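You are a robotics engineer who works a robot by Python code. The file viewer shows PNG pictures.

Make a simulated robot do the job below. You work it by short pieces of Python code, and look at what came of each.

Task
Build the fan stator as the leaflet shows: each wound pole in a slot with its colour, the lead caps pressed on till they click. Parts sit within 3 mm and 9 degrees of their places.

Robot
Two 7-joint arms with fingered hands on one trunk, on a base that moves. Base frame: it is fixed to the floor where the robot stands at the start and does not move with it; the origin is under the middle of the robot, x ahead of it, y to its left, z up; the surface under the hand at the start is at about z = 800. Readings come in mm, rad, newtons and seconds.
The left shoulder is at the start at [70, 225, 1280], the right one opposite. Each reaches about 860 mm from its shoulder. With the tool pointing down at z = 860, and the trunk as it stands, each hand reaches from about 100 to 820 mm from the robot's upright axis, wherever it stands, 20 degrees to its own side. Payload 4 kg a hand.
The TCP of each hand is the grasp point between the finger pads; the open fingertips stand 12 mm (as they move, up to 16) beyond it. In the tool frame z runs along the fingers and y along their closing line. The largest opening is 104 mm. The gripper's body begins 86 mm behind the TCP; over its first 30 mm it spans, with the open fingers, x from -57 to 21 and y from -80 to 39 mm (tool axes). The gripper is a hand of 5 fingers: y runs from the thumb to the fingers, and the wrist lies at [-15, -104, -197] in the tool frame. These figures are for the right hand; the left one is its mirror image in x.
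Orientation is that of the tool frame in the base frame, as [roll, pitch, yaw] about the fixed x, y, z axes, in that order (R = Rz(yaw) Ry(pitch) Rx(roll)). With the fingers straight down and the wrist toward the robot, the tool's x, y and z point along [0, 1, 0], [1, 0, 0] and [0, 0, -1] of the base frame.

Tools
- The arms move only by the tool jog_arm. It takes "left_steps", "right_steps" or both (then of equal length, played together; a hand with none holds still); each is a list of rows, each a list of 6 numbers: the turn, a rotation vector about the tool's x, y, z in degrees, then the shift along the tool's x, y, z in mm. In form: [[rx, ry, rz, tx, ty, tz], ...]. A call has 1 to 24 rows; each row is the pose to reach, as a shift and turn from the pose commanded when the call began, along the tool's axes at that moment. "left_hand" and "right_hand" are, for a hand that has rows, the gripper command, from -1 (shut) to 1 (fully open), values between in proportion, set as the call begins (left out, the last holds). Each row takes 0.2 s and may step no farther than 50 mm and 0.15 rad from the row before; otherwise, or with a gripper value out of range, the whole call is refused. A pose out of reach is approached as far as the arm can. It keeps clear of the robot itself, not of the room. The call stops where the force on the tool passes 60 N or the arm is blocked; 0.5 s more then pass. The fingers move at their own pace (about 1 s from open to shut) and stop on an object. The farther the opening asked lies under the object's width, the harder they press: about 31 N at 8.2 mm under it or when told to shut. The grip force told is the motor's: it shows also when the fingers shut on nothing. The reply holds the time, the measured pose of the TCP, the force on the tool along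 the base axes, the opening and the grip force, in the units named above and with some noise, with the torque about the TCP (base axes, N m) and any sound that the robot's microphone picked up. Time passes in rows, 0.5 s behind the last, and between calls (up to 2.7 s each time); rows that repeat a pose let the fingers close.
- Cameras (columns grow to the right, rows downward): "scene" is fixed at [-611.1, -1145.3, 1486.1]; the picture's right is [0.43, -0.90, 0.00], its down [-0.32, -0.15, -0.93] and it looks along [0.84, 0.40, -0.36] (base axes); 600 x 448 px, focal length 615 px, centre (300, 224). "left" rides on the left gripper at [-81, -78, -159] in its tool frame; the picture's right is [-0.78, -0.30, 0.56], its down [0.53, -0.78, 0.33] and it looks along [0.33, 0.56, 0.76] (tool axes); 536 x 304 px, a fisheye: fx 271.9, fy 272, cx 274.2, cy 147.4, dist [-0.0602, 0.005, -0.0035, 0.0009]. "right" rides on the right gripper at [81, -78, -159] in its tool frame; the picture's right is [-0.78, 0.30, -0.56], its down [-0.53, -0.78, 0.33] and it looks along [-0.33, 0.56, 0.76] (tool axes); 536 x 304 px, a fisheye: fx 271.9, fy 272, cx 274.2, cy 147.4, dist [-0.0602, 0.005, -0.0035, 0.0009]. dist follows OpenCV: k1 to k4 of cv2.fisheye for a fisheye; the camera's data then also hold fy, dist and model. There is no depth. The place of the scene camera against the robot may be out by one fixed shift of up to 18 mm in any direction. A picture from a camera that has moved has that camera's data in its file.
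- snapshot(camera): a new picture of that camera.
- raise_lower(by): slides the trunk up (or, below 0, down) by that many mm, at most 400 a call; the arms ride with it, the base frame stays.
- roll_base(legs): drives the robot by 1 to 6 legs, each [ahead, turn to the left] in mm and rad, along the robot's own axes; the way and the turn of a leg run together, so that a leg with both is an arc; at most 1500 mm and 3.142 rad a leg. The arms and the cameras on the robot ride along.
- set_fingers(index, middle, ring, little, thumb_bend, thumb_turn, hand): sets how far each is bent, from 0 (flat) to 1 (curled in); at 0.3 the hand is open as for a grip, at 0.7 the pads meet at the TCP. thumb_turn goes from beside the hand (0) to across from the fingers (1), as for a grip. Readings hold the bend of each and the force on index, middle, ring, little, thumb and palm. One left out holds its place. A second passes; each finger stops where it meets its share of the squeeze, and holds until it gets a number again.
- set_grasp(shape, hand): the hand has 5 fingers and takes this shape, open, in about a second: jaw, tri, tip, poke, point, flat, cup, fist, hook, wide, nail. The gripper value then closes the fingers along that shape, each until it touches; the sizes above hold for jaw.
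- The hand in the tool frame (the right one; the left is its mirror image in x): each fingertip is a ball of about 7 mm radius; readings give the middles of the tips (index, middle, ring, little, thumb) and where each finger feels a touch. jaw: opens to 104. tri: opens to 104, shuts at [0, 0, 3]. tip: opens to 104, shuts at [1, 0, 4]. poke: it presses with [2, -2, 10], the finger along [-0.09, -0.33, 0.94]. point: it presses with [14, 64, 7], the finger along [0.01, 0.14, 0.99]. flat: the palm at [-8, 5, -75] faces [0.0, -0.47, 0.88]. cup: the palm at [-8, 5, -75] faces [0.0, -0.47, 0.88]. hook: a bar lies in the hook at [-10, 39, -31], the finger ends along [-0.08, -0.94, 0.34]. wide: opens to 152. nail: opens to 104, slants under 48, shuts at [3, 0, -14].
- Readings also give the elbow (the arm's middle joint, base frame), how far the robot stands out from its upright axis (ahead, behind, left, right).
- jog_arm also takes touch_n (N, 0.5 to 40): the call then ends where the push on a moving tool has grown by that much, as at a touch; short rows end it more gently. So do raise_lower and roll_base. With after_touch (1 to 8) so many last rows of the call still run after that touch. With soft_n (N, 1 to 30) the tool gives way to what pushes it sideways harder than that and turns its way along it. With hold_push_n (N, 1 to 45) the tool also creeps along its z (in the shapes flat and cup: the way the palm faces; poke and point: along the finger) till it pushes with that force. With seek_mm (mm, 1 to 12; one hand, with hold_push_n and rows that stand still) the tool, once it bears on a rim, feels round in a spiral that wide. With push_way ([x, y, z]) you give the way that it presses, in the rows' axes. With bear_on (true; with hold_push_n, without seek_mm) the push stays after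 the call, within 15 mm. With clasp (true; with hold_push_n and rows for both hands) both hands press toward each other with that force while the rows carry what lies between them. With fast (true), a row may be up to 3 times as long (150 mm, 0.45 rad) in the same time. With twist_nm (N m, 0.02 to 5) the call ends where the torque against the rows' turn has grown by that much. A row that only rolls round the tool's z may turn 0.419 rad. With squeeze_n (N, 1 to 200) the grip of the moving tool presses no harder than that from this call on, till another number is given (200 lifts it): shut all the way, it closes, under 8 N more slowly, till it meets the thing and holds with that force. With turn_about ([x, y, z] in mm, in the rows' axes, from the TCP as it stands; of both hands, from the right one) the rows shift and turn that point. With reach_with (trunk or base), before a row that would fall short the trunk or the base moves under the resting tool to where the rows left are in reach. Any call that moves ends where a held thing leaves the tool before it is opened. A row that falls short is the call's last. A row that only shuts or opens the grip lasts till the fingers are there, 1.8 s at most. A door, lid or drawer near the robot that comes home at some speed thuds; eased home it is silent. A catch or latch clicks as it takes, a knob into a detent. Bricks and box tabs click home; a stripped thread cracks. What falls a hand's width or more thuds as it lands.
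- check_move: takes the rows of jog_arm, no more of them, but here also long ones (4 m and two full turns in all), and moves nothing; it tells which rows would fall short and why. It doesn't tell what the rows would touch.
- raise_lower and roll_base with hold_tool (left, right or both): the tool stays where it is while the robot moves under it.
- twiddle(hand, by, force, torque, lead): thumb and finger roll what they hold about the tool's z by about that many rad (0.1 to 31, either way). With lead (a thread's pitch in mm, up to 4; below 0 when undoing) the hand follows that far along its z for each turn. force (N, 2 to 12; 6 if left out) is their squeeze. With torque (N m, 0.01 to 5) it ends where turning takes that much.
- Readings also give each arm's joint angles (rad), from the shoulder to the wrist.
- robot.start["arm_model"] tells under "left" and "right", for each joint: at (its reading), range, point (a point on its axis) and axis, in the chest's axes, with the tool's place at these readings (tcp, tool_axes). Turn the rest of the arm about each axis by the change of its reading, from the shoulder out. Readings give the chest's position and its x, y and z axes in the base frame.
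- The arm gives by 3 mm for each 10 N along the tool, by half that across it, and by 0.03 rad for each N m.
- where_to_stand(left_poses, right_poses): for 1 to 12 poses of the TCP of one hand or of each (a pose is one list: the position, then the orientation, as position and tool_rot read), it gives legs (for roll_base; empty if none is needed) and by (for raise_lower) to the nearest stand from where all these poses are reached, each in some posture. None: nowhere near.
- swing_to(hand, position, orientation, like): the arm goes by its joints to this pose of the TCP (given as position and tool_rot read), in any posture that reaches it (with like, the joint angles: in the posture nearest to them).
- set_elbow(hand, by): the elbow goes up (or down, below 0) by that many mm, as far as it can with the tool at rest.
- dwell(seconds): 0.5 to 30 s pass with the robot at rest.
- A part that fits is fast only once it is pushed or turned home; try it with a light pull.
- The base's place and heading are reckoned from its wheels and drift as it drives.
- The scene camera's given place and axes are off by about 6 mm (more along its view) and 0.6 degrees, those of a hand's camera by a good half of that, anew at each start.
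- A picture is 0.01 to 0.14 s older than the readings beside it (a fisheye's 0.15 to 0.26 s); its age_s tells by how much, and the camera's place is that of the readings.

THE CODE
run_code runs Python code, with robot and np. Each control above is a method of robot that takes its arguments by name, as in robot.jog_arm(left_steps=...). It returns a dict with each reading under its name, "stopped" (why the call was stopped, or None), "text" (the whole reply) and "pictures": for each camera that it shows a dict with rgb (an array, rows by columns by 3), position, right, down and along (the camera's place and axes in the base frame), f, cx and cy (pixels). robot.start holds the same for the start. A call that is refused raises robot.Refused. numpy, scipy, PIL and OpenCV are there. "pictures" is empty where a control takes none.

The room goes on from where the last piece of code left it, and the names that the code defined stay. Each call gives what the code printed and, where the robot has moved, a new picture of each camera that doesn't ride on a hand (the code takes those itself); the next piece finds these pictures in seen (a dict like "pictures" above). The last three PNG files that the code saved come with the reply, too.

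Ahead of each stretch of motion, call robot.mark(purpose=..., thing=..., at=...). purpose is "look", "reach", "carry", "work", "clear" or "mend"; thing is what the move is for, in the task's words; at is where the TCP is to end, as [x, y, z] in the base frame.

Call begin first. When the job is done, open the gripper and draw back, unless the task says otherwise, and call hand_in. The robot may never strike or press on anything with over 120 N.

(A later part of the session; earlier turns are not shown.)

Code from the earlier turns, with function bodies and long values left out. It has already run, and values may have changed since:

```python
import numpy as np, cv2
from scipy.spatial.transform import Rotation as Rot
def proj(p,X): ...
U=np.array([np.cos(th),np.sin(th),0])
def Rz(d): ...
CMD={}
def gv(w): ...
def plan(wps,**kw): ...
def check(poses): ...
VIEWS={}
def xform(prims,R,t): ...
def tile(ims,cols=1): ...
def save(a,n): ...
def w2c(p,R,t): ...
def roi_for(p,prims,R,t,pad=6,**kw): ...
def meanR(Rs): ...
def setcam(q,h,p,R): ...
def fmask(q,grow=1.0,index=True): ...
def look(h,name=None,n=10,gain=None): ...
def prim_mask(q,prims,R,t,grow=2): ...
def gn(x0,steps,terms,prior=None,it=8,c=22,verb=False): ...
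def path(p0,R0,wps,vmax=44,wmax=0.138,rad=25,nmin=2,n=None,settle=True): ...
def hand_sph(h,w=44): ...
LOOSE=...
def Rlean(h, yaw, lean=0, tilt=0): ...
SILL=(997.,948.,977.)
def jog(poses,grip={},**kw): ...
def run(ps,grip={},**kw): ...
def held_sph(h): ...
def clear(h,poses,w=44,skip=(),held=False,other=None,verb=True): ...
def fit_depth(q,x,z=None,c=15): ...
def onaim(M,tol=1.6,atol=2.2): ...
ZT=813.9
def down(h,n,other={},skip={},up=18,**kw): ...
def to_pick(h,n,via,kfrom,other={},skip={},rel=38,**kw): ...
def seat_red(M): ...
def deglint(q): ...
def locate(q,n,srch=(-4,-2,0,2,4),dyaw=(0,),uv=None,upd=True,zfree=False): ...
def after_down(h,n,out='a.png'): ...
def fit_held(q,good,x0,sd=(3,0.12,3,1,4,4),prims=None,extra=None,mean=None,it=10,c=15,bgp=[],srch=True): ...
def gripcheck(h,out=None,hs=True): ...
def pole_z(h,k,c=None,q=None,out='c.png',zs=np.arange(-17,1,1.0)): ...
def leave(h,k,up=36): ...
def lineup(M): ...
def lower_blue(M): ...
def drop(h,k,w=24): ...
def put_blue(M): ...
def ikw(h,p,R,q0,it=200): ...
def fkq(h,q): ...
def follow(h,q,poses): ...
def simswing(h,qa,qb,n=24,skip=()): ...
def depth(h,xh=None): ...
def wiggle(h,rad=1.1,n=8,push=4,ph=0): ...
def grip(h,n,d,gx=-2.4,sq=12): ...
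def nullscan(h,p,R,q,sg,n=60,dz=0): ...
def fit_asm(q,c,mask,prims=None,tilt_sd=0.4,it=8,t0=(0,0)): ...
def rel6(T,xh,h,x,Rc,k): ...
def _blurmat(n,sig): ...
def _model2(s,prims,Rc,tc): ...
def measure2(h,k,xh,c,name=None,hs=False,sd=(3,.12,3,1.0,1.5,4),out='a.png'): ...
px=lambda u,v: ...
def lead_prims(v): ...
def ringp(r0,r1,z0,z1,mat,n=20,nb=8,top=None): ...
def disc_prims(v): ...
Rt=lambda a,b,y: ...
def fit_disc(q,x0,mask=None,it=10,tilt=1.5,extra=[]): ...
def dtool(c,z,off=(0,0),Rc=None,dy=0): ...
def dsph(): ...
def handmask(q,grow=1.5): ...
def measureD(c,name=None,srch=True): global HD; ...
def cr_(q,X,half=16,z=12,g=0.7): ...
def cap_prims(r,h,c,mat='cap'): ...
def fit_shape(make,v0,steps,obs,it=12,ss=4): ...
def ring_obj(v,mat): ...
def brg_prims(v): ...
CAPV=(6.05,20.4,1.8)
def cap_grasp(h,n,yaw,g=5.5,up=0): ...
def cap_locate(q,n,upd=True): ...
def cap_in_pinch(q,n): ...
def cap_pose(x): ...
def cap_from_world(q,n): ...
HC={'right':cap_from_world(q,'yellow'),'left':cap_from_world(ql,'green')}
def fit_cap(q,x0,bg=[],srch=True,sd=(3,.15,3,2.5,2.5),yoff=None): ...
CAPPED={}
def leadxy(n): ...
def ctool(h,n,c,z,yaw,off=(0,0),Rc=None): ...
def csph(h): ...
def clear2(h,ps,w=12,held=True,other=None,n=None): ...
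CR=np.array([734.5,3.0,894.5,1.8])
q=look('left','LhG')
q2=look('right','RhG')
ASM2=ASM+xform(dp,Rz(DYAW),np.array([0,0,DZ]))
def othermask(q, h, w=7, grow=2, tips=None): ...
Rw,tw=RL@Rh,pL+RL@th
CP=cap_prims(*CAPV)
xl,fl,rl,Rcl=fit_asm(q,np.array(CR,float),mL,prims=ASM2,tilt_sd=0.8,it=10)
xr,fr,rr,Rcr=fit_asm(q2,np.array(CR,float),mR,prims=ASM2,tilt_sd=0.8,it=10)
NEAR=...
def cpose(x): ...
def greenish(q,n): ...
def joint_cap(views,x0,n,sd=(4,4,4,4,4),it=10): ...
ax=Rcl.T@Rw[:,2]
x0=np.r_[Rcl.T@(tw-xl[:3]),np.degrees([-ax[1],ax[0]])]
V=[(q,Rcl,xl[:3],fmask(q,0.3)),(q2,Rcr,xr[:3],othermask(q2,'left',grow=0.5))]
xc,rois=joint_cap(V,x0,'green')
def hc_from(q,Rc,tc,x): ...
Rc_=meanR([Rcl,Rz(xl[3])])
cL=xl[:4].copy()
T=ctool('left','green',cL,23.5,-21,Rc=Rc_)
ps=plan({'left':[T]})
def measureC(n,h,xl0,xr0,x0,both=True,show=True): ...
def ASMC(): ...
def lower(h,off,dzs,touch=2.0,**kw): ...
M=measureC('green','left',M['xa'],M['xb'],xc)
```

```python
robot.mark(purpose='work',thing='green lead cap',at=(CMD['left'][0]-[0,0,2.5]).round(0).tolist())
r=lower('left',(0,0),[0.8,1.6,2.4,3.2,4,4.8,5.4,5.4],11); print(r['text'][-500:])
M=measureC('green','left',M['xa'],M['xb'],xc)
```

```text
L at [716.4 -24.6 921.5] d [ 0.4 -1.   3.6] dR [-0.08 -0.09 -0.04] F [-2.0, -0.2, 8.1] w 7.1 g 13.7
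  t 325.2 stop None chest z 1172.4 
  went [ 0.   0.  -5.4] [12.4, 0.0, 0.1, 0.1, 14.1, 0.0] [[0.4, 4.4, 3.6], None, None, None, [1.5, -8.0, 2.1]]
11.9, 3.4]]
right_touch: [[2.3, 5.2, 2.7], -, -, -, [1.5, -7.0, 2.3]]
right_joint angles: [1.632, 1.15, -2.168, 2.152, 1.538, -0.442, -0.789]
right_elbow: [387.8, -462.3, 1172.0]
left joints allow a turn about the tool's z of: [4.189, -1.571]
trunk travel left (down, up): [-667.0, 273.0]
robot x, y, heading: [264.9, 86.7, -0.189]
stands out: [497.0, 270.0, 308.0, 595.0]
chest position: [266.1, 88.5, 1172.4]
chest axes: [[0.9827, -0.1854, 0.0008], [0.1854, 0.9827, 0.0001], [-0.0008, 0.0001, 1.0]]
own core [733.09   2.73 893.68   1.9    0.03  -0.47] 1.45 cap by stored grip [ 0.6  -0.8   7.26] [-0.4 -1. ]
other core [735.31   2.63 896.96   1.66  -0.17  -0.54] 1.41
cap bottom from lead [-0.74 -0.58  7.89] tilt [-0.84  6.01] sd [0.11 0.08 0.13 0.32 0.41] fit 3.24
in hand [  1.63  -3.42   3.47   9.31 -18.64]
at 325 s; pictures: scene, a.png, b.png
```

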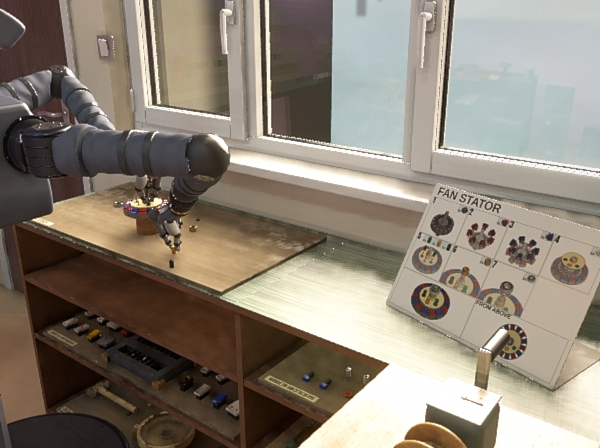

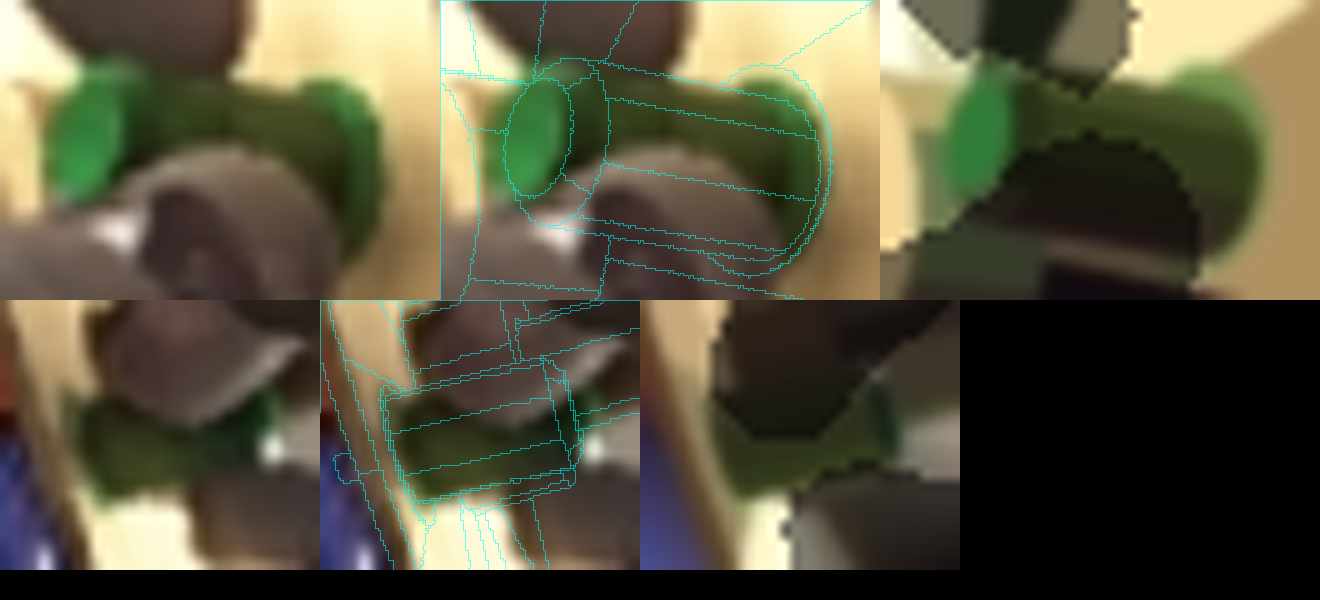

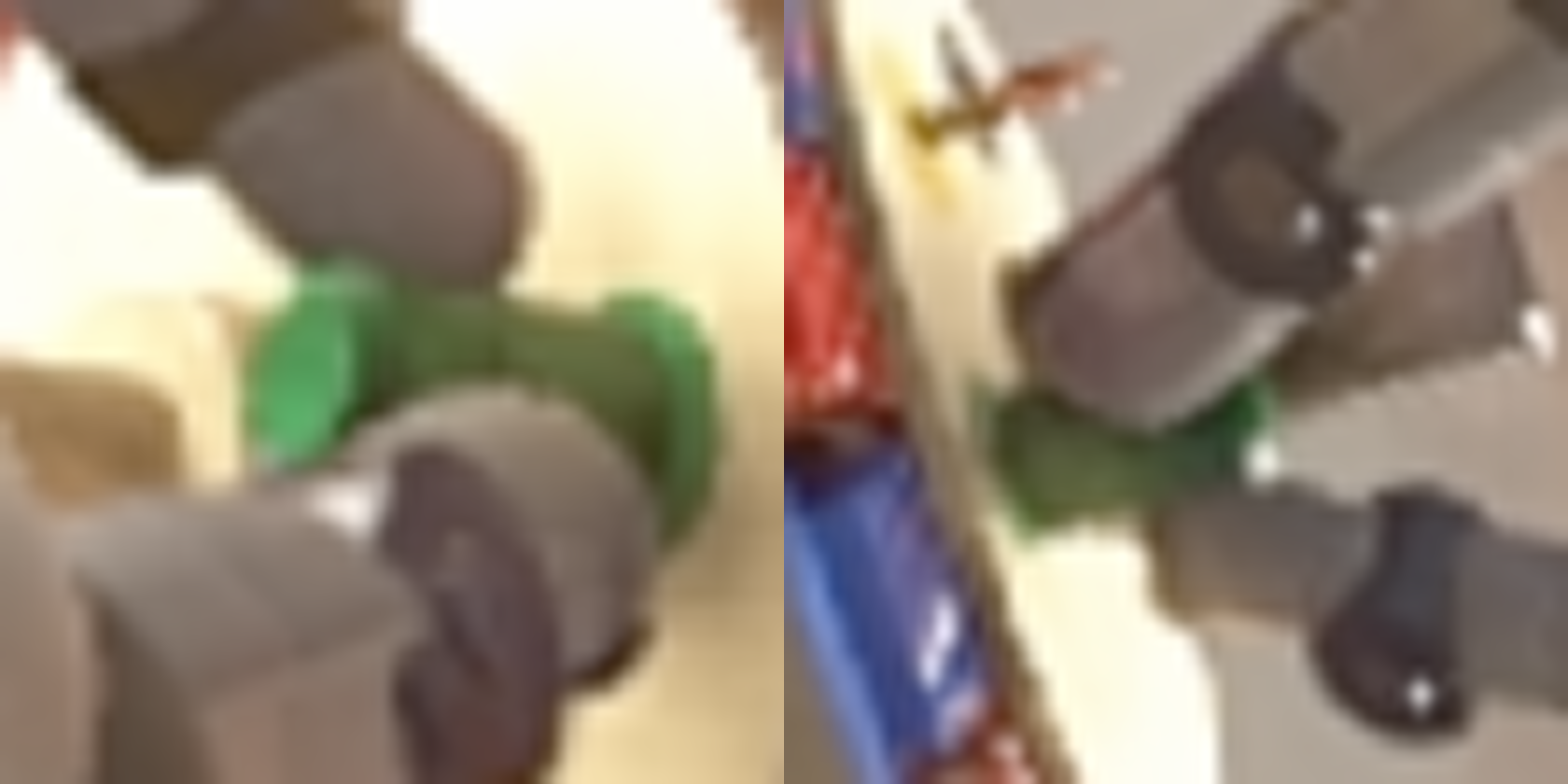

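```python
r=lower('left',(0.3,0),[0.6,1.4,2.2,3.0,3.8,4.6,5.2,5.2],13,squeeze_n=25); print([l for l in r['text'].split('\n') if 'sound' in l.lower() or 'click' in l.lower() or 'hear' in l.lower()])
qa=look('left','Lp2'); qb=look('right','Rp2')
def capview(qa,qb,n,M,half=24,z=15):
    return tile([cr_(v,c+R_@(leadxy(n)+[0,0,18]),half,z) for v,c,R_ in ((qa,M['xa'][:3],M['Ra']),(qb,M['xb'][:3],M['Rb']))],2)
save(tile([capview(M['q'],M['q2'],'green',M),capview(qa,qb,'green',M)]),'a.png')
```

```text
L at [713.5 -26.8 915.7] d [-2.9 -3.   2. ] dR [-0.19  0.2  -0.16] F [-4.3, -4.2, 5.6] w 1.6 g 10.4
  t 327.3 stop None chest z 1171.0 
  went [ 0.3  0.  -5.2] [0.0, 0.0, 0.1, 0.1, 9.6, 0.1] [None, None, None, None, [-0.9, -3.5, 5.8]]
[]
at 327 s; pictures: scene, a.png
```

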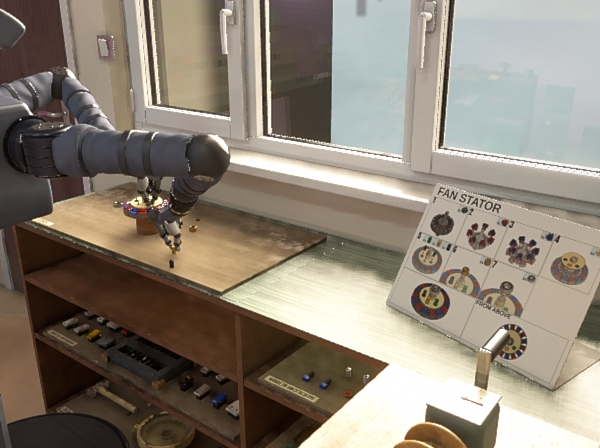

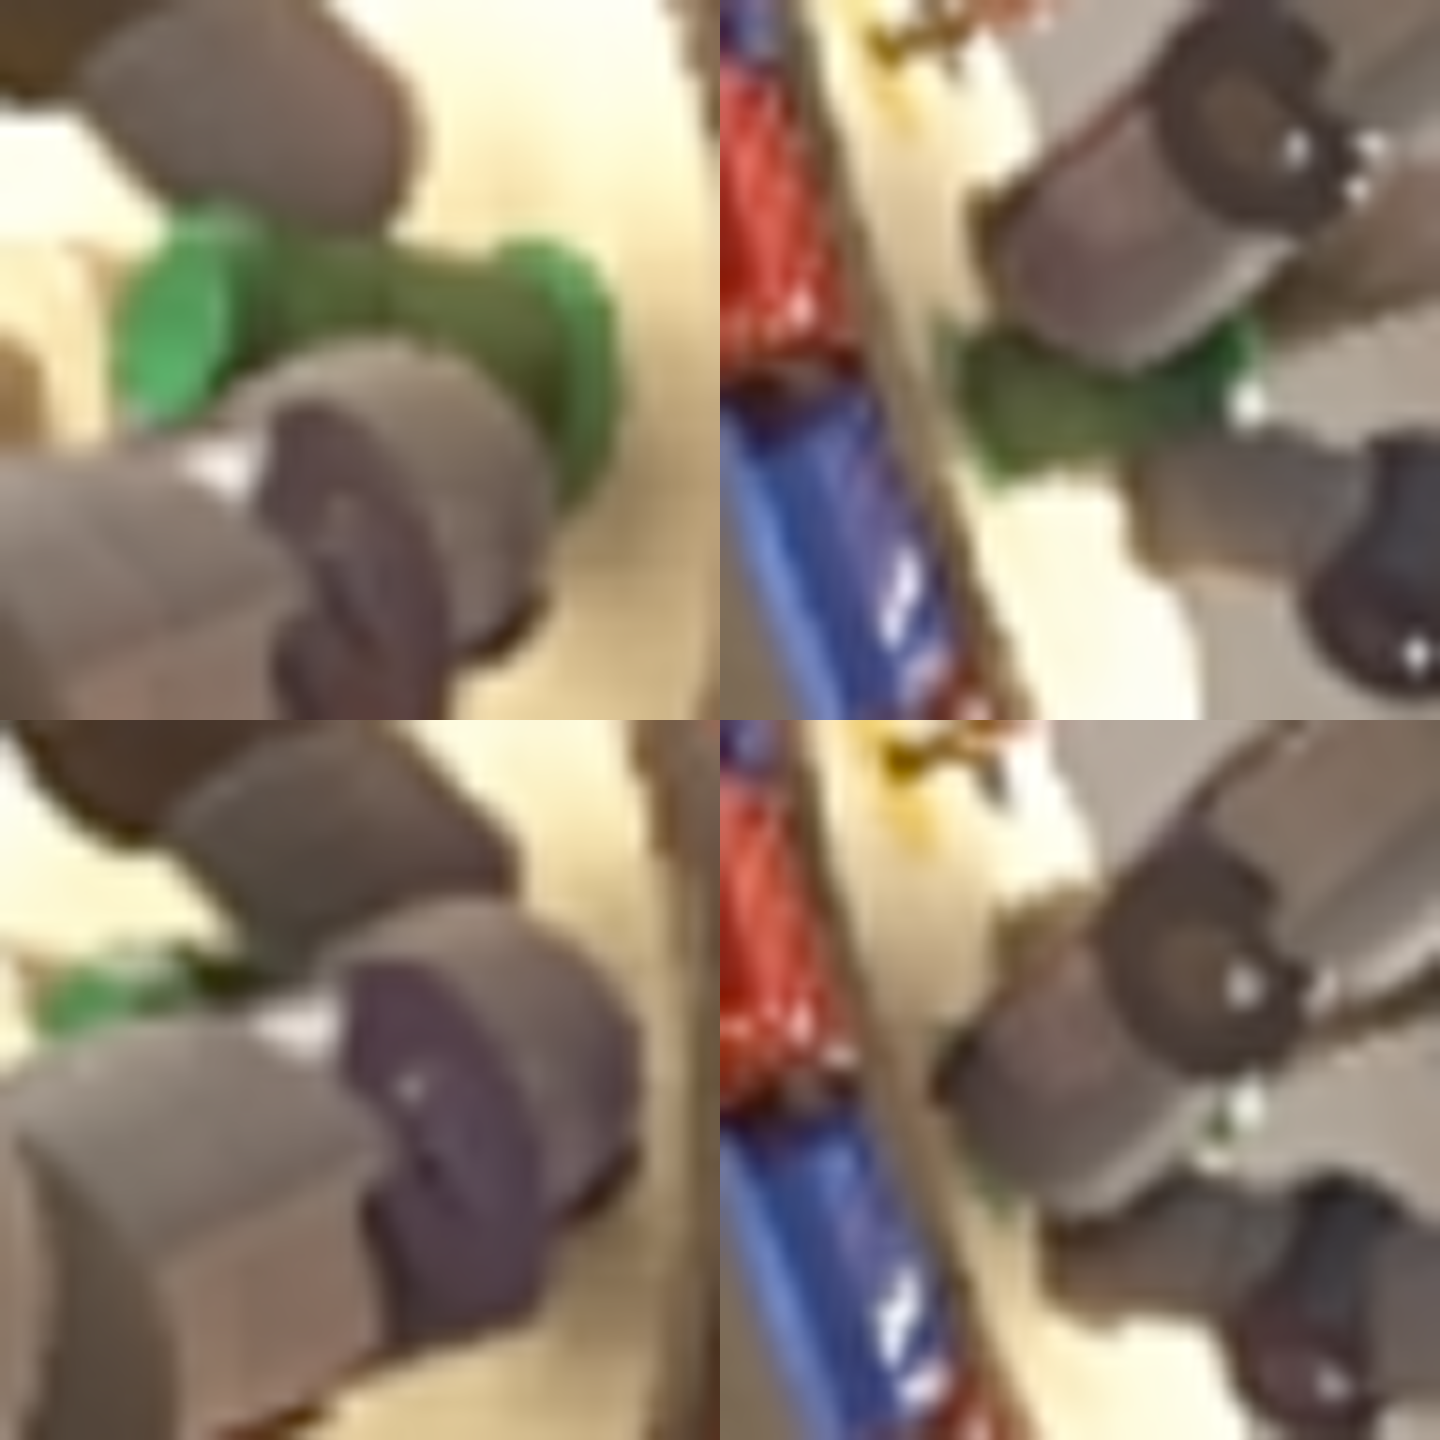

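```python
print(r['left_fingertips'])
def lead_w(M,n,z): return M['xa'][:3]+M['Ra']@(leadxy(n)+[0,0,z])
Xtop=lead_w(M,'green',30.7); print(Xtop)
p,R=CMD['left']; SH={'left':np.array([-0.1,-2.2,3.6]),'right':np.array([0.8,-1.8,3.4])}
tgt=Xtop+[0,0,9.3+3.0]-R@SH['left']+R@[0.5,0,0]; print(tgt-p)
robot.mark(purpose='reach',thing='green lead cap',at=tgt.round(0).tolist())
ps={'left':[(p+[0.8,0.8,1.5],R),(p+[0.8,0.8,4],R),(p+[.8,.8,14],R),(tgt-[0,0,3],R),(tgt,R)]}
r=jog(ps,{'left':gv(21)})
qa=look('left','Lp3'); qb=look('right','Rp3'); print(r['left_fingertips'])
save(capview(qa,qb,'green',M,32,12),'a.png')
```

```text
[[-2.2, 8.4, 3.8], [8.6, -4.1, -47.5], [24.1, -7.1, -56.1], [37.0, -8.3, -62.3], [-4.4, -4.6, 2.8]]
[713.17199367 -19.93939606 924.20201851]
[-0.72812156  3.66181377 26.09848405]
L at [715.9 -20.3 936.8] d [ 1.1  0.7 -3.4] dR [0.11 0.05 0.08] F [0.8, 0.6, -0.7] w 23.0 g 0.0
  t 328.7 stop None chest z 1171.5 
[[-0.4, 16.5, 4.1], [7.9, -3.1, -47.5], [24.1, -7.1, -56.1], [36.0, -8.1, -62.8], [-0.5, -18.6, 3.7]]
at 329 s; pictures: scene, a.png
```

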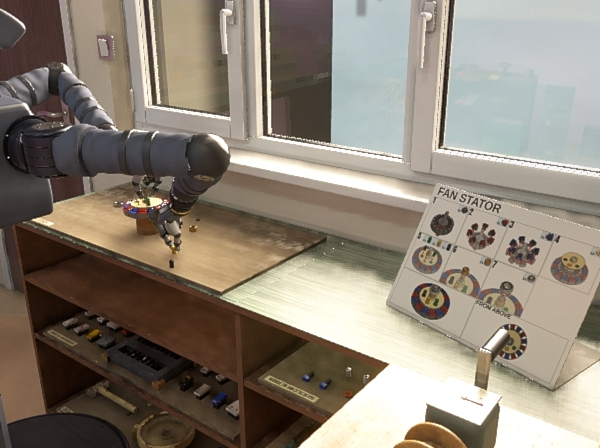

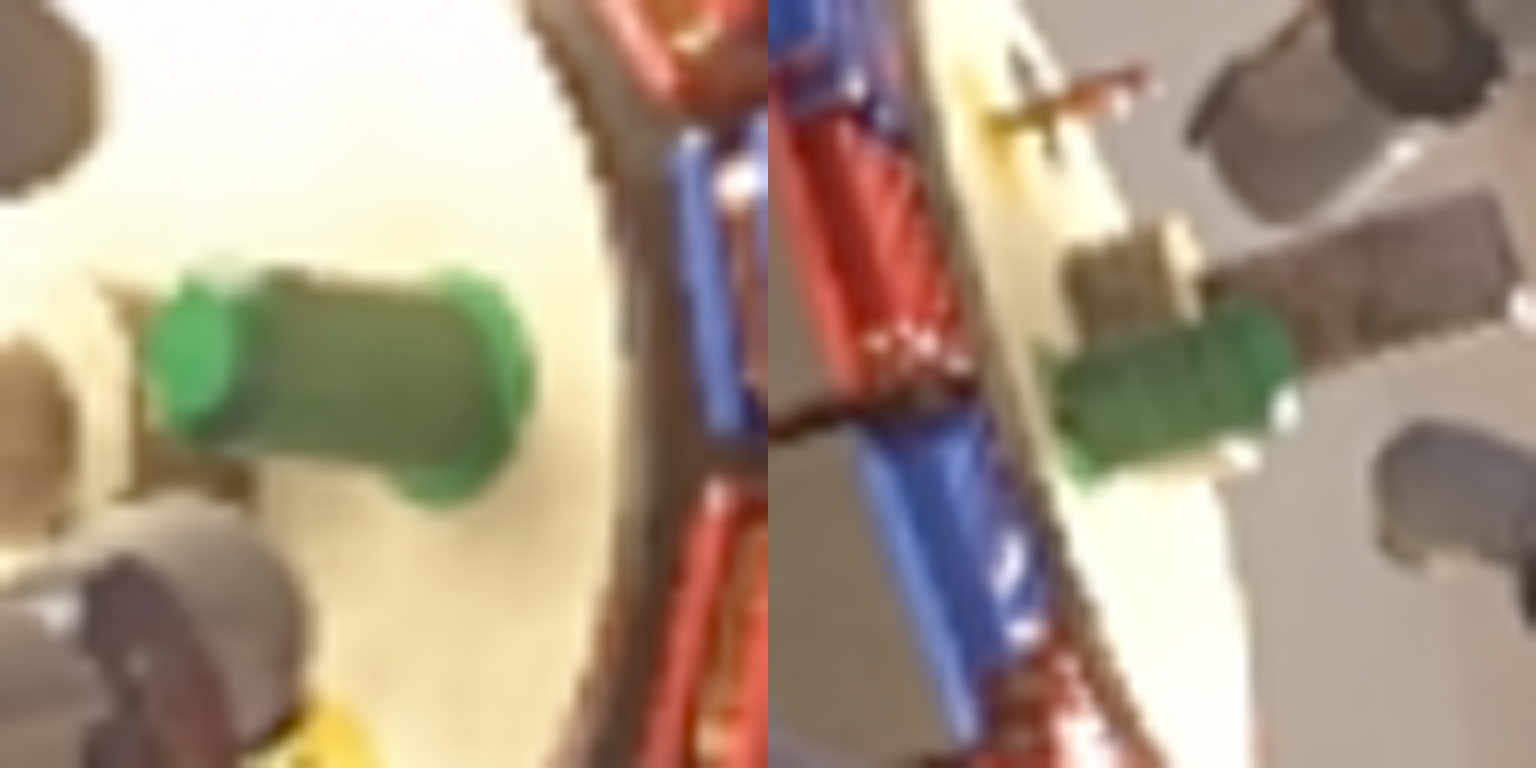

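```python
def measureP(n,h,M0,z0=9.5,both=True,qs=None,w=20):
    o='right' if h=='left' else 'left'; q=qs[0] if qs else look(h,h[0].upper()+'p'+n); V=[]; out=dict(q=q); x0=np.r_[leadxy(n)[:2],z0,0,0]
    A=[p for p in ASM2]+sum([xform(cap_prims(*CAPV,mat='cap'+k),np.eye(3),leadxy(k)+[0,0,z]) for k,z in {**CAPPED,n:z0}.items()],[])
    xa,fa,ra,Ra=fit_asm(q,np.array(M0['xa'][:4],float),handmask(q),prims=A,tilt_sd=0.6,it=8); V.append((q,Ra,xa[:3],fmask(q,0.5))); out.update(xa=xa,Ra=Ra); print('own core',xa.round(2),round(fa,2))
    if both:
        q2=qs[1] if qs else look(o,o[0].upper()+'p'+n); xb,fb,rb,Rb=fit_asm(q2,np.array(M0['xb'][:4],float),handmask(q2)*othermask(q2,h,w=w),prims=A,tilt_sd=0.6,it=8)
        V.append((q2,Rb,xb[:3],othermask(q2,h,w=w,grow=0.5)*handmask(q2))); out.update(q2=q2,xb=xb,Rb=Rb); print('other core',xb.round(2),round(fb,2))
    x,rois=joint_cap(V,x0,n,sd=(.6,.6,3,2,2)); out.update(x=x,V=V)
    p,R=q['T']; tips=np.array(q['r'][h+'_fingertips']); tp=(p+tips[[0,4]]@R.T-xa[:3])@Ra-leadxy(n); print('index, thumb from lead foot',tp.round(1),'cap top',(x[2]+CAPV[1]).round(1))
    save(tile([r_.view(10) for r_ in rois]),'a.png'); return out
M=measureP('green','left',M,qs=(qa,qb))
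```

```text
own core [732.87   2.7  895.88   2.46   0.26   0.71] 1.47
other core [735.22   2.78 896.43   2.16  -0.24  -0.1 ] 1.24
cap bottom from lead [0.   0.14 9.89] tilt [-0.89  2.87] sd [0.09 0.06 0.11 0.23 0.29] fit 1.85
index, thumb from lead foot [[ 16.7  -6.5  40.7]
 [-15.4   7.4  38. ]] cap top 30.3
at 329 s; pictures: a.png
```

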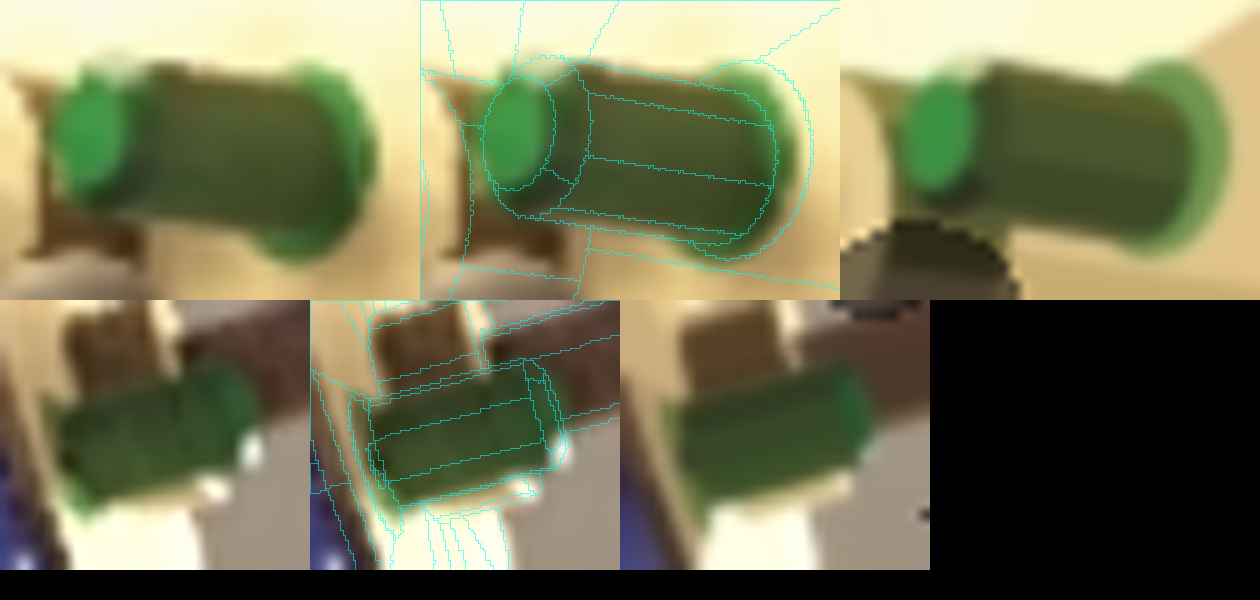

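```python
Rp=Rlean('left',-21,3,0)
for tl in (-6,6):
    R_=Rlean('left',-21,3,tl); print(tl,'y axis z',R_[2,1].round(3))
tl=6 if Rlean('left',-21,3,6)[2,1]<0 else -6; TLP=tl
Rp=Rlean('left',-21,3,tl); top=lead_w(M,'green',30.5)+[0.7,0.3,0]; print(top,Xtop)
top[2]=(top[2]+Xtop[2])/2
SH['left']=np.array([-0.3,-1.5,3.6])
tgt=top+[0,0,8.6+4.0]-Rp@SH['left']; print(tgt-CMD['left'][0])
ps=plan({'left':[(tgt,Rp)]}); print(len(ps['left'])); clear2('left',ps['left']+[(tgt-[0,0,7],Rp)],w=1,held=False,n='green'); print(check({'left':ps['left']}) if False else '')
p,R=CMD['left']; ps={'left':[(p+[0,0,5],ps['left'][0][1])]+[(a+[0,0,1.5*(i<len(ps['left'])-3)],b) for i,(a,b) in enumerate(ps['left'][1:])]}
print([ (a-p).round(1).tolist() for a,b in ps['left']])
```

```text
-6 y axis z -0.105
6 y axis z 0.105
[714.50219468 -19.98945518 926.50753956] [713.17199367 -19.93939606 924.20201851]
[1.23097017 0.16379224 2.09337549]
5
left {'shaft': (14.2, 0, 0), 'hub': (14.2, 5, 0), 'disc': (20.4, 5, 0), 'yellow': (22.7, 5, 15)}

[[0.0, 0.0, 5.0], [0.6, 0.1, 2.6], [1.0, 0.1, 3.3], [1.2, 0.2, 2.1], [1.2, 0.2, 2.1]]
at 329 s; pictures: none, as the robot has not moved
```

```python
tgt=tgt+[0,0,1.4]; ps=plan({'left':[(tgt,Rp)]}); ps['left']=[(np.r_[a[:2],tgt[2]],b) for a,b in ps['left']]
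r=jog(ps,{'left':-1},squeeze_n=25); print(r['left_fingertips'],r['left_finger forces'])
M=measureP('green','left',M,z0=10,w=1)
save(capview(M['q'],M['q2'],'green',M,32,12),'b.png')
```

```text
L at [716.2 -20.2 941.7] d [-0.1  0.4 -1.1] dR [0.28 0.14 0.04] F [0.3, -0.3, -0.4] w 0.1 g 24.6
  t 330.2 stop None chest z 1171.1 
[[-1.5, 3.0, 3.7], [9.0, -3.8, -48.7], [24.1, -7.1, -56.1], [36.0, -8.1, -62.8], [0.2, -6.5, 2.9]] [0.0, 0.1, 0.0, 0.0, 0.1, 0.1]
own core [733.64   2.64 895.93   2.04   0.01   0.39] 1.44
other core [735.19   2.61 896.54   2.07  -0.02  -0.01] 1.24
cap bottom from lead [-0.59 -0.12 10.22] tilt [-0.32  0.73] sd [0.07 0.06 0.1  0.24 0.31] fit 2.08
index, thumb from lead foot [[ 3.7 -2.7 42.3]
 [-4.2  2.5 44.2]] cap top 30.6
at 330 s; pictures: scene, a.png, b.png
```

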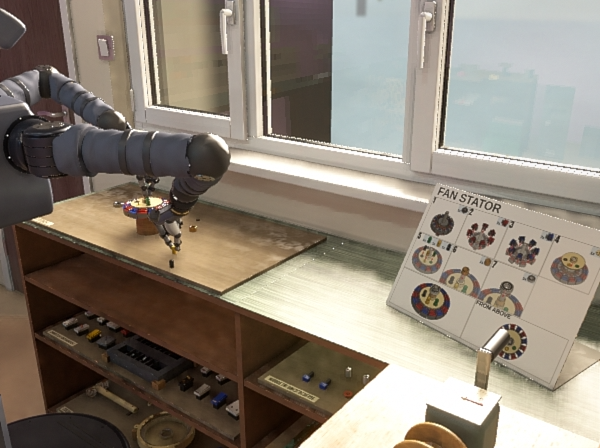

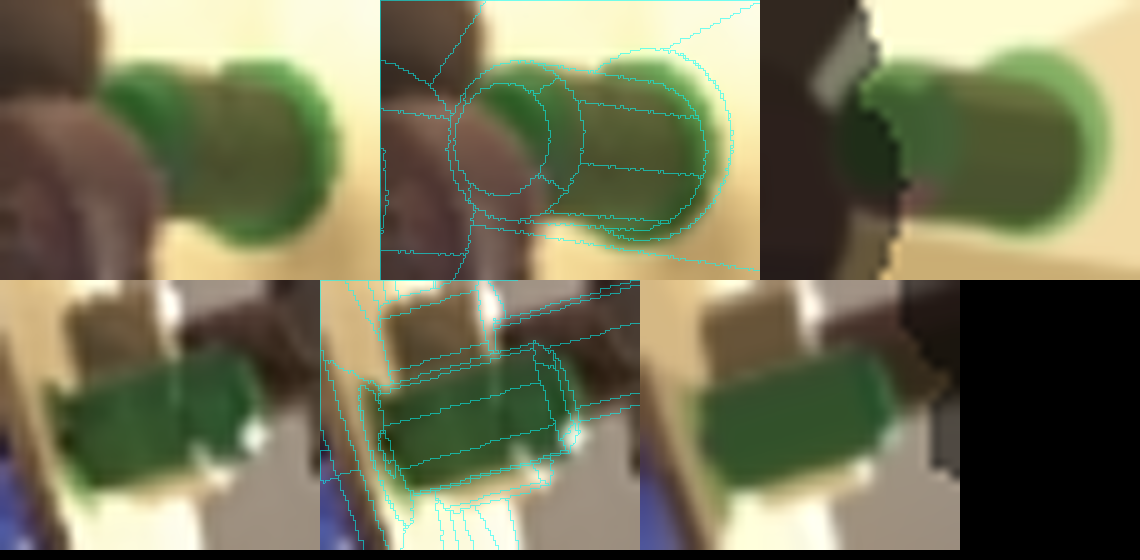

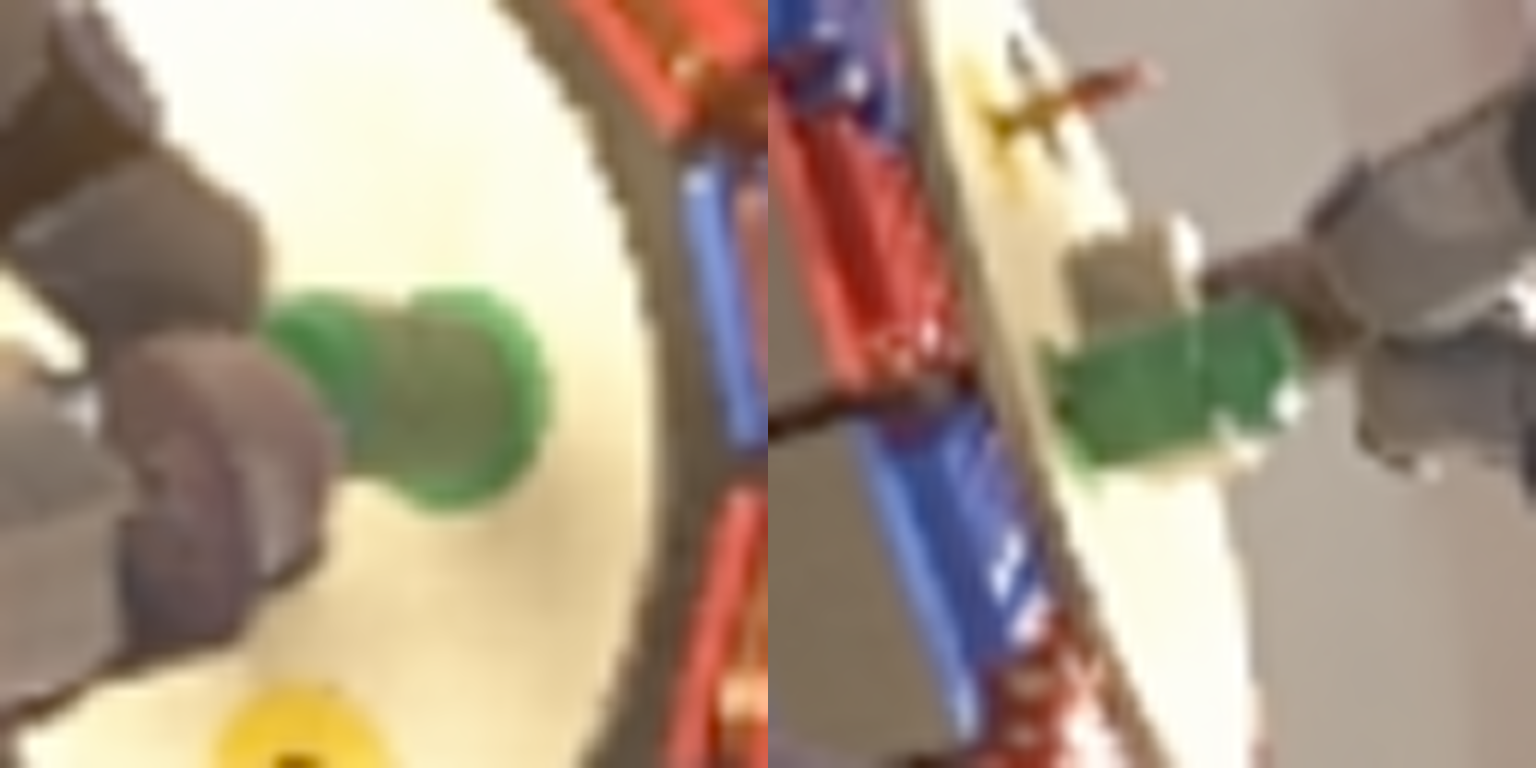

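```python
robot.mark(purpose='work',thing='green lead cap',at=(CMD['left'][0]-[0,0,8]).round(0).tolist())
def sounds(r): return {k:v for k,v in r.items() if any(s in k.lower() for s in('sound','hear','micro'))}
r=lower('left',(0.2,0),[2.5,4.5,6,7.3,8.6,9.9,11.2,12.5,13.7,14.8,15.8,16.6,16.6],22); print(sounds(r),r['left_fingertips'])
qa=look('left','Lp4'); qb=look('right','Rp4')
save(tile([capview(M['q'],M['q2'],'green',M),capview(qa,qb,'green',M)]),'a.png')
```

```text
L at [718.7 -20.6 932.8] d [ 2.3 -0.1  7. ] dR [-0.26 -0.53  0.1 ] F [0.4, 1.0, 17.1] w 0.1 g 4.9
  t 333.0 stop None chest z 1172.4 {'heard': 'snap'}
  went [ 2.5 -0.1 -9.6] [21.2, 0.1, 0.0, 0.0, 0.0, 0.0] [[-2.1, 1.0, 6.1], None, None, None, None]
{'heard': 'snap'} [[-1.6, 0.0, 3.4], [8.5, -3.1, -50.6], [25.2, -6.6, -58.7], [36.3, -8.0, -65.7], [2.2, -7.3, 3.1]]
at 333 s; pictures: scene, a.png
```

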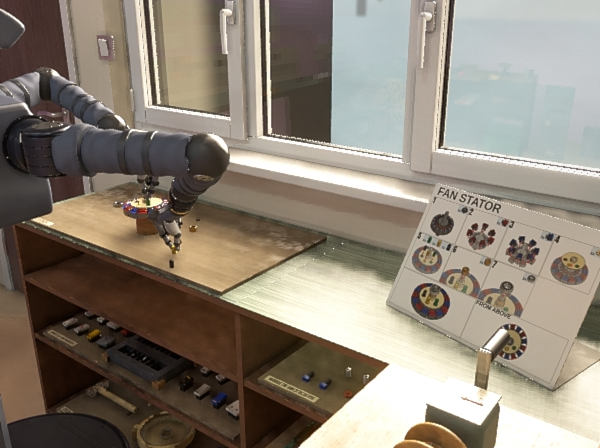

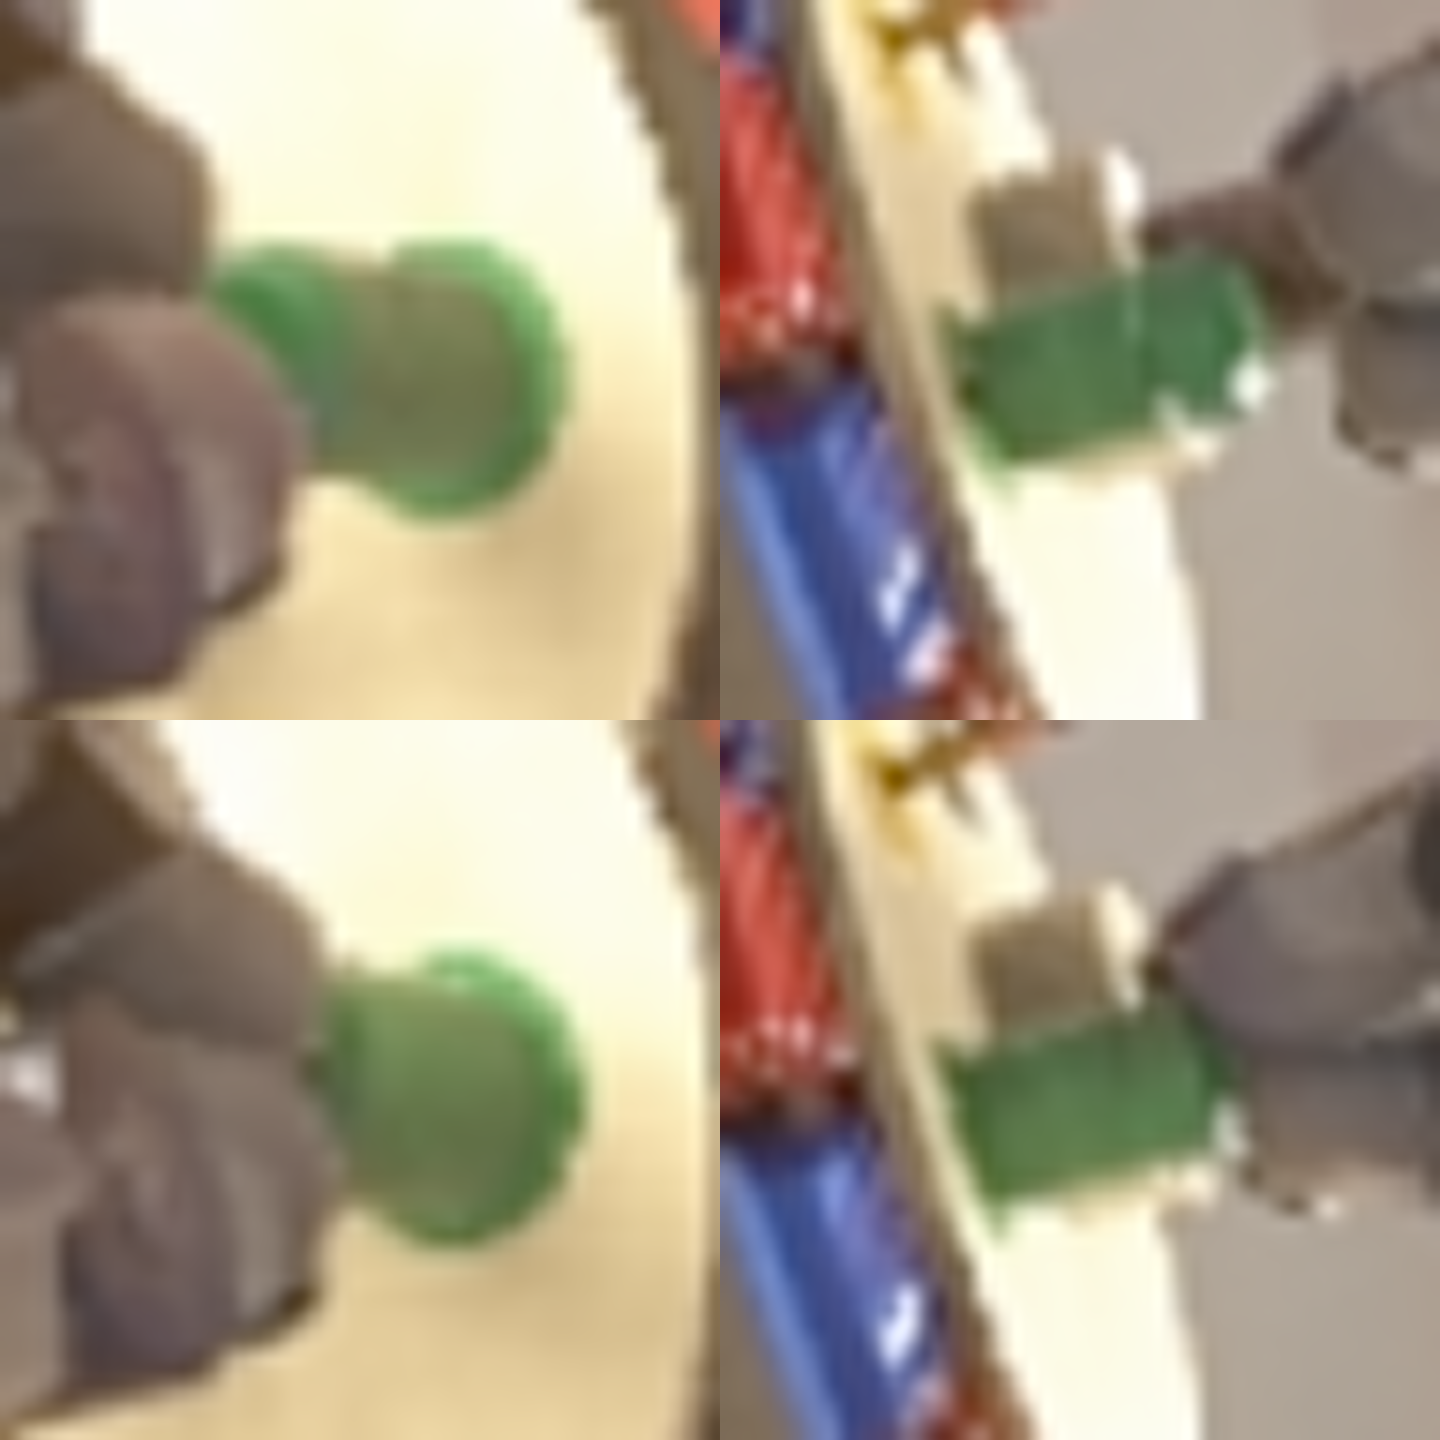

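```python
CAPPED['green']=8.3; print(LOOSE,U,SILL)
BR=np.array(LOOSE['bearing'][:2],float)
Xy=CR[:3]+Rz(CR[3])@(leadxy('yellow')+[0,0,24]); Xk=CR[:3]+Rz(CR[3])@(leadxy('black')+[0,0,24])
for yaw in (-60,-40,-20,0,20):
    for ln in (0,15):
        R=Rlean('left',yaw,ln); p=np.r_[BR,ZT+45]; t=dict(VIEWS['Lp4']); setcam(t,'left',p,R); o=clear('left',[(p,R)],w=55,skip=('bearing',),verb=False)
        print(yaw,ln,t['position'].round(0),proj(t,Xy).round(0),proj(t,Xk).round(0),np.linalg.norm(t['position']-Xy).round(0),o['sill'])
```

```text
{'green': (788, 155, 835, 6.5), 'yellow': (631, -166, 835, 6.5), 'black': (551, -218, 835, 6.5), 'sleeve': (789, -115, 829, 11), 'bearing': (873, 247, 826, 18), 'disc': (610, -328, 832, 45)} [ 0.98388504 -0.17880222  0.        ] (997.0, 948.0, 977.0)
-60 0 [ 761.  274. 1012.] [420. -97.] [408. -89.] 287.0 (123.3, 0, 13)
-60 15 [729. 256. 985.] [ 372. -147.] [ 359. -135.] 257.0 (138.2, 0, 14)
-40 0 [ 759.  234. 1012.] [518. -68.] [503. -63.] 250.0 (131.3, 0, 13)
-40 15 [735. 206. 985.] [ 482. -145.] [ 465. -137.] 211.0 (140.4, 0, 9)
-20 0 [ 770.  196. 1012.] [614.  19.] [598.  20.] 219.0 (140.4, 0, 3)
-20 15 [757. 162. 985.] [625. -63.] [604. -60.] 175.0 (143.5, 0, 3)
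0 0 [ 793.  164. 1012.] [667. 181.] [652. 177.] 201.0 (137.8, 0, 3)
0 15 [793. 127. 985.] [732. 178.] [707. 175.] 162.0 (136.5, 0, 3)
20 0 [ 827.  142. 1012.] [613. 377.] [600. 369.] 203.0 (139.7, 0, 3)
20 15 [839. 107. 985.] [614. 443.] [593. 433.] 179.0 (132.1, 0, 4)
at 333 s; pictures: none, as the robot has not moved
```

```python
cR=np.array([735.0,2.8,895.5,1.9])
def occl(cam,X,h,pose,w=8):
    S=hand_sph(h,w); C=pose[0]+S[:,:3]@pose[1].T; d=X-cam; L=np.linalg.norm(d); d=d/L; s=np.clip((C-cam)@d,0,L); return (np.linalg.norm(cam+s[:,None]*d-C,axis=1)-S[:,3]).min()
def hh(a,b,wa=8,wb=44):
    Sa=hand_sph('right',wa); Sb=hand_sph('left',wb); Ca=a[0]+Sa[:,:3]@a[1].T; Cb=b[0]+Sb[:,:3]@b[1].T; return (np.linalg.norm(Ca[:,None]-Cb,axis=2)-Sa[:,3][:,None]-Sb[:,3]).min()
Ty=ctool('right','yellow',cR,24,59); Tk=ctool('right','black',cR,24,-1); Tk2=ctool('right','black',cR,24,12)
for P in [(810,150,940),(825,170,930),(830,190,950),(845,195,930),(850,210,950),(820,150,970)]:
    for yaw,ln in ((-30,0),(-45,0),(-45,-12),(-60,0),(-60,-12)):
        R=Rlean('left',yaw,ln); p=np.array(P,float); t=dict(VIEWS['Lp4']); setcam(t,'left',p,R); c=t['position']
        print(P,yaw,ln,'cam',c.round(0),'uv',proj(t,Xy).round(0),proj(t,Xk).round(0),'dist',np.linalg.norm(c-Xy).round(0),'occ',occl(c,Xy,'right',Ty).round(0),occl(c,Xk,'right',Tk).round(0),'clear',hh(Ty,(p,R)).round(0),hh(Tk,(p,R)).round(0),hh(Tk2,(p,R)).round(0))
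```

```text
(810, 150, 940) -30 0 cam [ 700.  118. 1093.] uv [490.  94.] [458. 109.] dist 206.0 occ -6.0 4.0 clear 58.0 6.0 18.0
(810, 150, 940) -45 0 cam [ 695.  147. 1093.] uv [451.  53.] [427.  73.] dist 223.0 occ 1.0 5.0 clear 84.0 -3.0 20.0
(810, 150, 940) -45 -12 cam [ 719.  171. 1107.] uv [446.  82.] [423.  98.] dist 249.0 occ -2.0 7.0 clear 115.0 28.0 55.0
(810, 150, 940) -60 0 cam [ 698.  177. 1093.] uv [407.  29.] [390.  52.] dist 242.0 occ 3.0 7.0 clear 104.0 4.0 33.0
(810, 150, 940) -60 -12 cam [ 727.  194. 1107.] uv [408.  56.] [390.  74.] dist 265.0 occ -0.0 8.0 clear 114.0 42.0 72.0
(825, 170, 930) -30 0 cam [ 715.  138. 1083.] uv [513.  73.] [485.  87.] dist 209.0 occ -3.0 6.0 clear 74.0 11.0 35.0
(825, 170, 930) -45 0 cam [ 710.  167. 1083.] uv [467.  28.] [445.  47.] dist 228.0 occ 1.0 7.0 clear 100.0 7.0 37.0
(825, 170, 930) -45 -12 cam [ 734.  191. 1097.] uv [463.  62.] [442.  76.] dist 257.0 occ 0.0 8.0 clear 133.0 43.0 73.0
(825, 170, 930) -60 0 cam [ 713.  197. 1083.] uv [416.   4.] [400.  24.] dist 250.0 occ 3.0 8.0 clear 127.0 22.0 53.0
(825, 170, 930) -60 -12 cam [ 742.  214. 1097.] uv [419.  35.] [403.  51.] dist 274.0 occ 2.0 9.0 clear 139.0 60.0 91.0
(830, 190, 950) -30 0 cam [ 720.  158. 1103.] uv [517.  71.] [493.  83.] dist 237.0 occ -4.0 6.0 clear 101.0 23.0 48.0
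(830, 190, 950) -45 0 cam [ 715.  187. 1103.] uv [471.  28.] [452.  44.] dist 257.0 occ 1.0 7.0 clear 126.0 26.0 55.0
(830, 190, 950) -45 -12 cam [ 739.  211. 1117.] uv [464.  63.] [446.  75.] dist 285.0 occ 0.0 8.0 clear 159.0 63.0 93.0
(830, 190, 950) -60 0 cam [ 718.  217. 1103.] uv [421.   5.] [407.  23.] dist 279.0 occ 3.0 8.0 clear 147.0 44.0 74.0
(830, 190, 950) -60 -12 cam [ 747.  234. 1117.] uv [420.  37.] [406.  51.] dist 303.0 occ 2.0 9.0 clear 156.0 82.0 112.0
(845, 195, 930) -30 0 cam [ 735.  163. 1083.] uv [536.  59.] [513.  70.] dist 227.0 occ -2.0 8.0 clear 102.0 30.0 58.0
(845, 195, 930) -45 0 cam [ 730.  192. 1083.] uv [485.  11.] [467.  26.] dist 248.0 occ 2.0 8.0 clear 128.0 34.0 65.0
(845, 195, 930) -45 -12 cam [ 754.  216. 1097.] uv [480.  49.] [463.  61.] dist 278.0 occ 1.0 9.0 clear 161.0 71.0 102.0
(845, 195, 930) -60 0 cam [ 733.  222. 1083.] uv [429. -15.] [416.   2.] dist 271.0 occ 3.0 9.0 clear 155.0 52.0 84.0
(845, 195, 930) -60 -12 cam [ 762.  239. 1097.] uv [432.  20.] [419.  33.] dist 297.0 occ 2.0 9.0 clear 171.0 90.0 121.0
(850, 210, 950) -30 0 cam [ 740.  178. 1103.] uv [537.  62.] [517.  73.] dist 252.0 occ -3.0 8.0 clear 123.0 44.0 72.0
(850, 210, 950) -45 0 cam [ 735.  207. 1103.] uv [488.  16.] [472.  30.] dist 273.0 occ 1.0 8.0 clear 148.0 51.0 82.0
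(850, 210, 950) -45 -12 cam [ 759.  231. 1117.] uv [480.  54.] [465.  65.] dist 303.0 occ 1.0 9.0 clear 182.0 89.0 119.0
(850, 210, 950) -60 0 cam [ 738.  237. 1103.] uv [433.  -9.] [421.   7.] dist 295.0 occ 2.0 9.0 clear 175.0 70.0 101.0
(850, 210, 950) -60 -12 cam [ 767.  254. 1117.] uv [433.  26.] [421.  38.] dist 321.0 occ 1.0 9.0 clear 184.0 108.0 139.0
(820, 150, 970) -30 0 cam [ 710.  118. 1123.] uv [495. 118.] [467. 132.] dist 231.0 occ -5.0 -2.0 clear 75.0 23.0 36.0
(820, 150, 970) -45 0 cam [ 705.  147. 1123.] uv [463.  76.] [441.  95.] dist 247.0 occ -6.0 5.0 clear 98.0 23.0 44.0
(820, 150, 970) -45 -12 cam [ 729.  171. 1137.] uv [452. 104.] [431. 119.] dist 273.0 occ -6.0 6.0 clear 131.0 53.0 77.0
(820, 150, 970) -60 0 cam [ 708.  177. 1123.] uv [423.  49.] [407.  71.] dist 265.0 occ -1.0 6.0 clear 113.0 29.0 54.0
(820, 150, 970) -60 -12 cam [ 737.  194. 1137.] uv [417.  76.] [401.  94.] dist 288.0 occ -5.0 7.0 clear 121.0 65.0 84.0
at 333 s; pictures: none, as the robot has not moved
```

```python
pL,RL=CMD['left']; pR,RR=CMD['right']
WL=(np.array([825,170,928.]),Rlean('left',-50,-10))
hv=ctool('right','yellow',cR,27.5,59); print(hv[0],HC['right'])
wl=[(pL+[-2,0,48],RL),(np.array([745,30,992.]),Rlean('left',-27,0)),(np.array([790,110,975.]),Rlean('left',-40,-6)),WL]
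wr=[(pR+[0,0,45],RR),(np.array([636,-140,935.]),Rlean('right',73,15)),(np.array([672,-45,968.]),Rlean('right',63,15)),(hv[0]+[-3,-3,20],hv[1]),hv]
pl=path(pL,RL,wl,n=9); pr=path(pR,RR,wr,n=12)
ps={'left':pl+[pl[-1]]*3,'right':pr}
print(check(ps)[:300])
clear2('left',ps['left'],w=10,held=False,other=ps['right'],n='green'); clear2('right',ps['right'],w=8,other=ps['left'],n='yellow')
clear2('right',[hv,ctool('right','yellow',cR,10,59)],w=20,other=[WL],n='yellow')
for h in ps: print(np.round([np.linalg.norm(b[0]-a[0]) for a,b in zip([CMD[h]]+ps[h][:-1],ps[h])]))
print([round(hh(a,b,8,10)) for a,b in zip(ps['right'],ps['left'])])
```

```text
[708.02822136   9.88485873 940.9156587 ] [ 2.28076689 -2.5013335   2.99404915  0.65676811 15.20938157]
every row is in reach
left fingertips at the last pose, as now bent (base frame): [[822.0, 168.0, 918.0], [835.0, 183.0, 969.0], [847.0, 197.0, 974.0], [855.0, 206.0, 978.0], [820.0, 177.0, 917.0]]
right fingertips at the last pose, as now bent (base frame): [[713.0, 16.0, 936.0], [701.0, 11.0, 999.
left {'shaft': (13.1, 1, 0), 'hub': (18.0, 0, 0), 'yellow': (24.9, 0, 15)}
right {'shaft': (11.5, 10, 0), 'green': (15.2, 11, 15), 'hub': (15.3, 11, 24), 'black': (18.8, 11, 0), 'disc': (20.3, 11, 24)}
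right {'disc': (-8.9, 0, 0), 'black': (2.5, 1, 0), 'hub': (7.8, 1, 0), 'green': (7.8, 1, 15), 'shaft': (13.0, 1, 0)}
[22. 32. 39. 40. 41. 40. 41. 18.  1.  0.  0.  0.]
[16. 29. 29. 28. 28. 30. 30. 29. 30. 25. 11.  0.]
[120, 127, 137, 152, 171, 182, 188, 176, 150, 135, 134, 134]
at 333 s; pictures: scene
```

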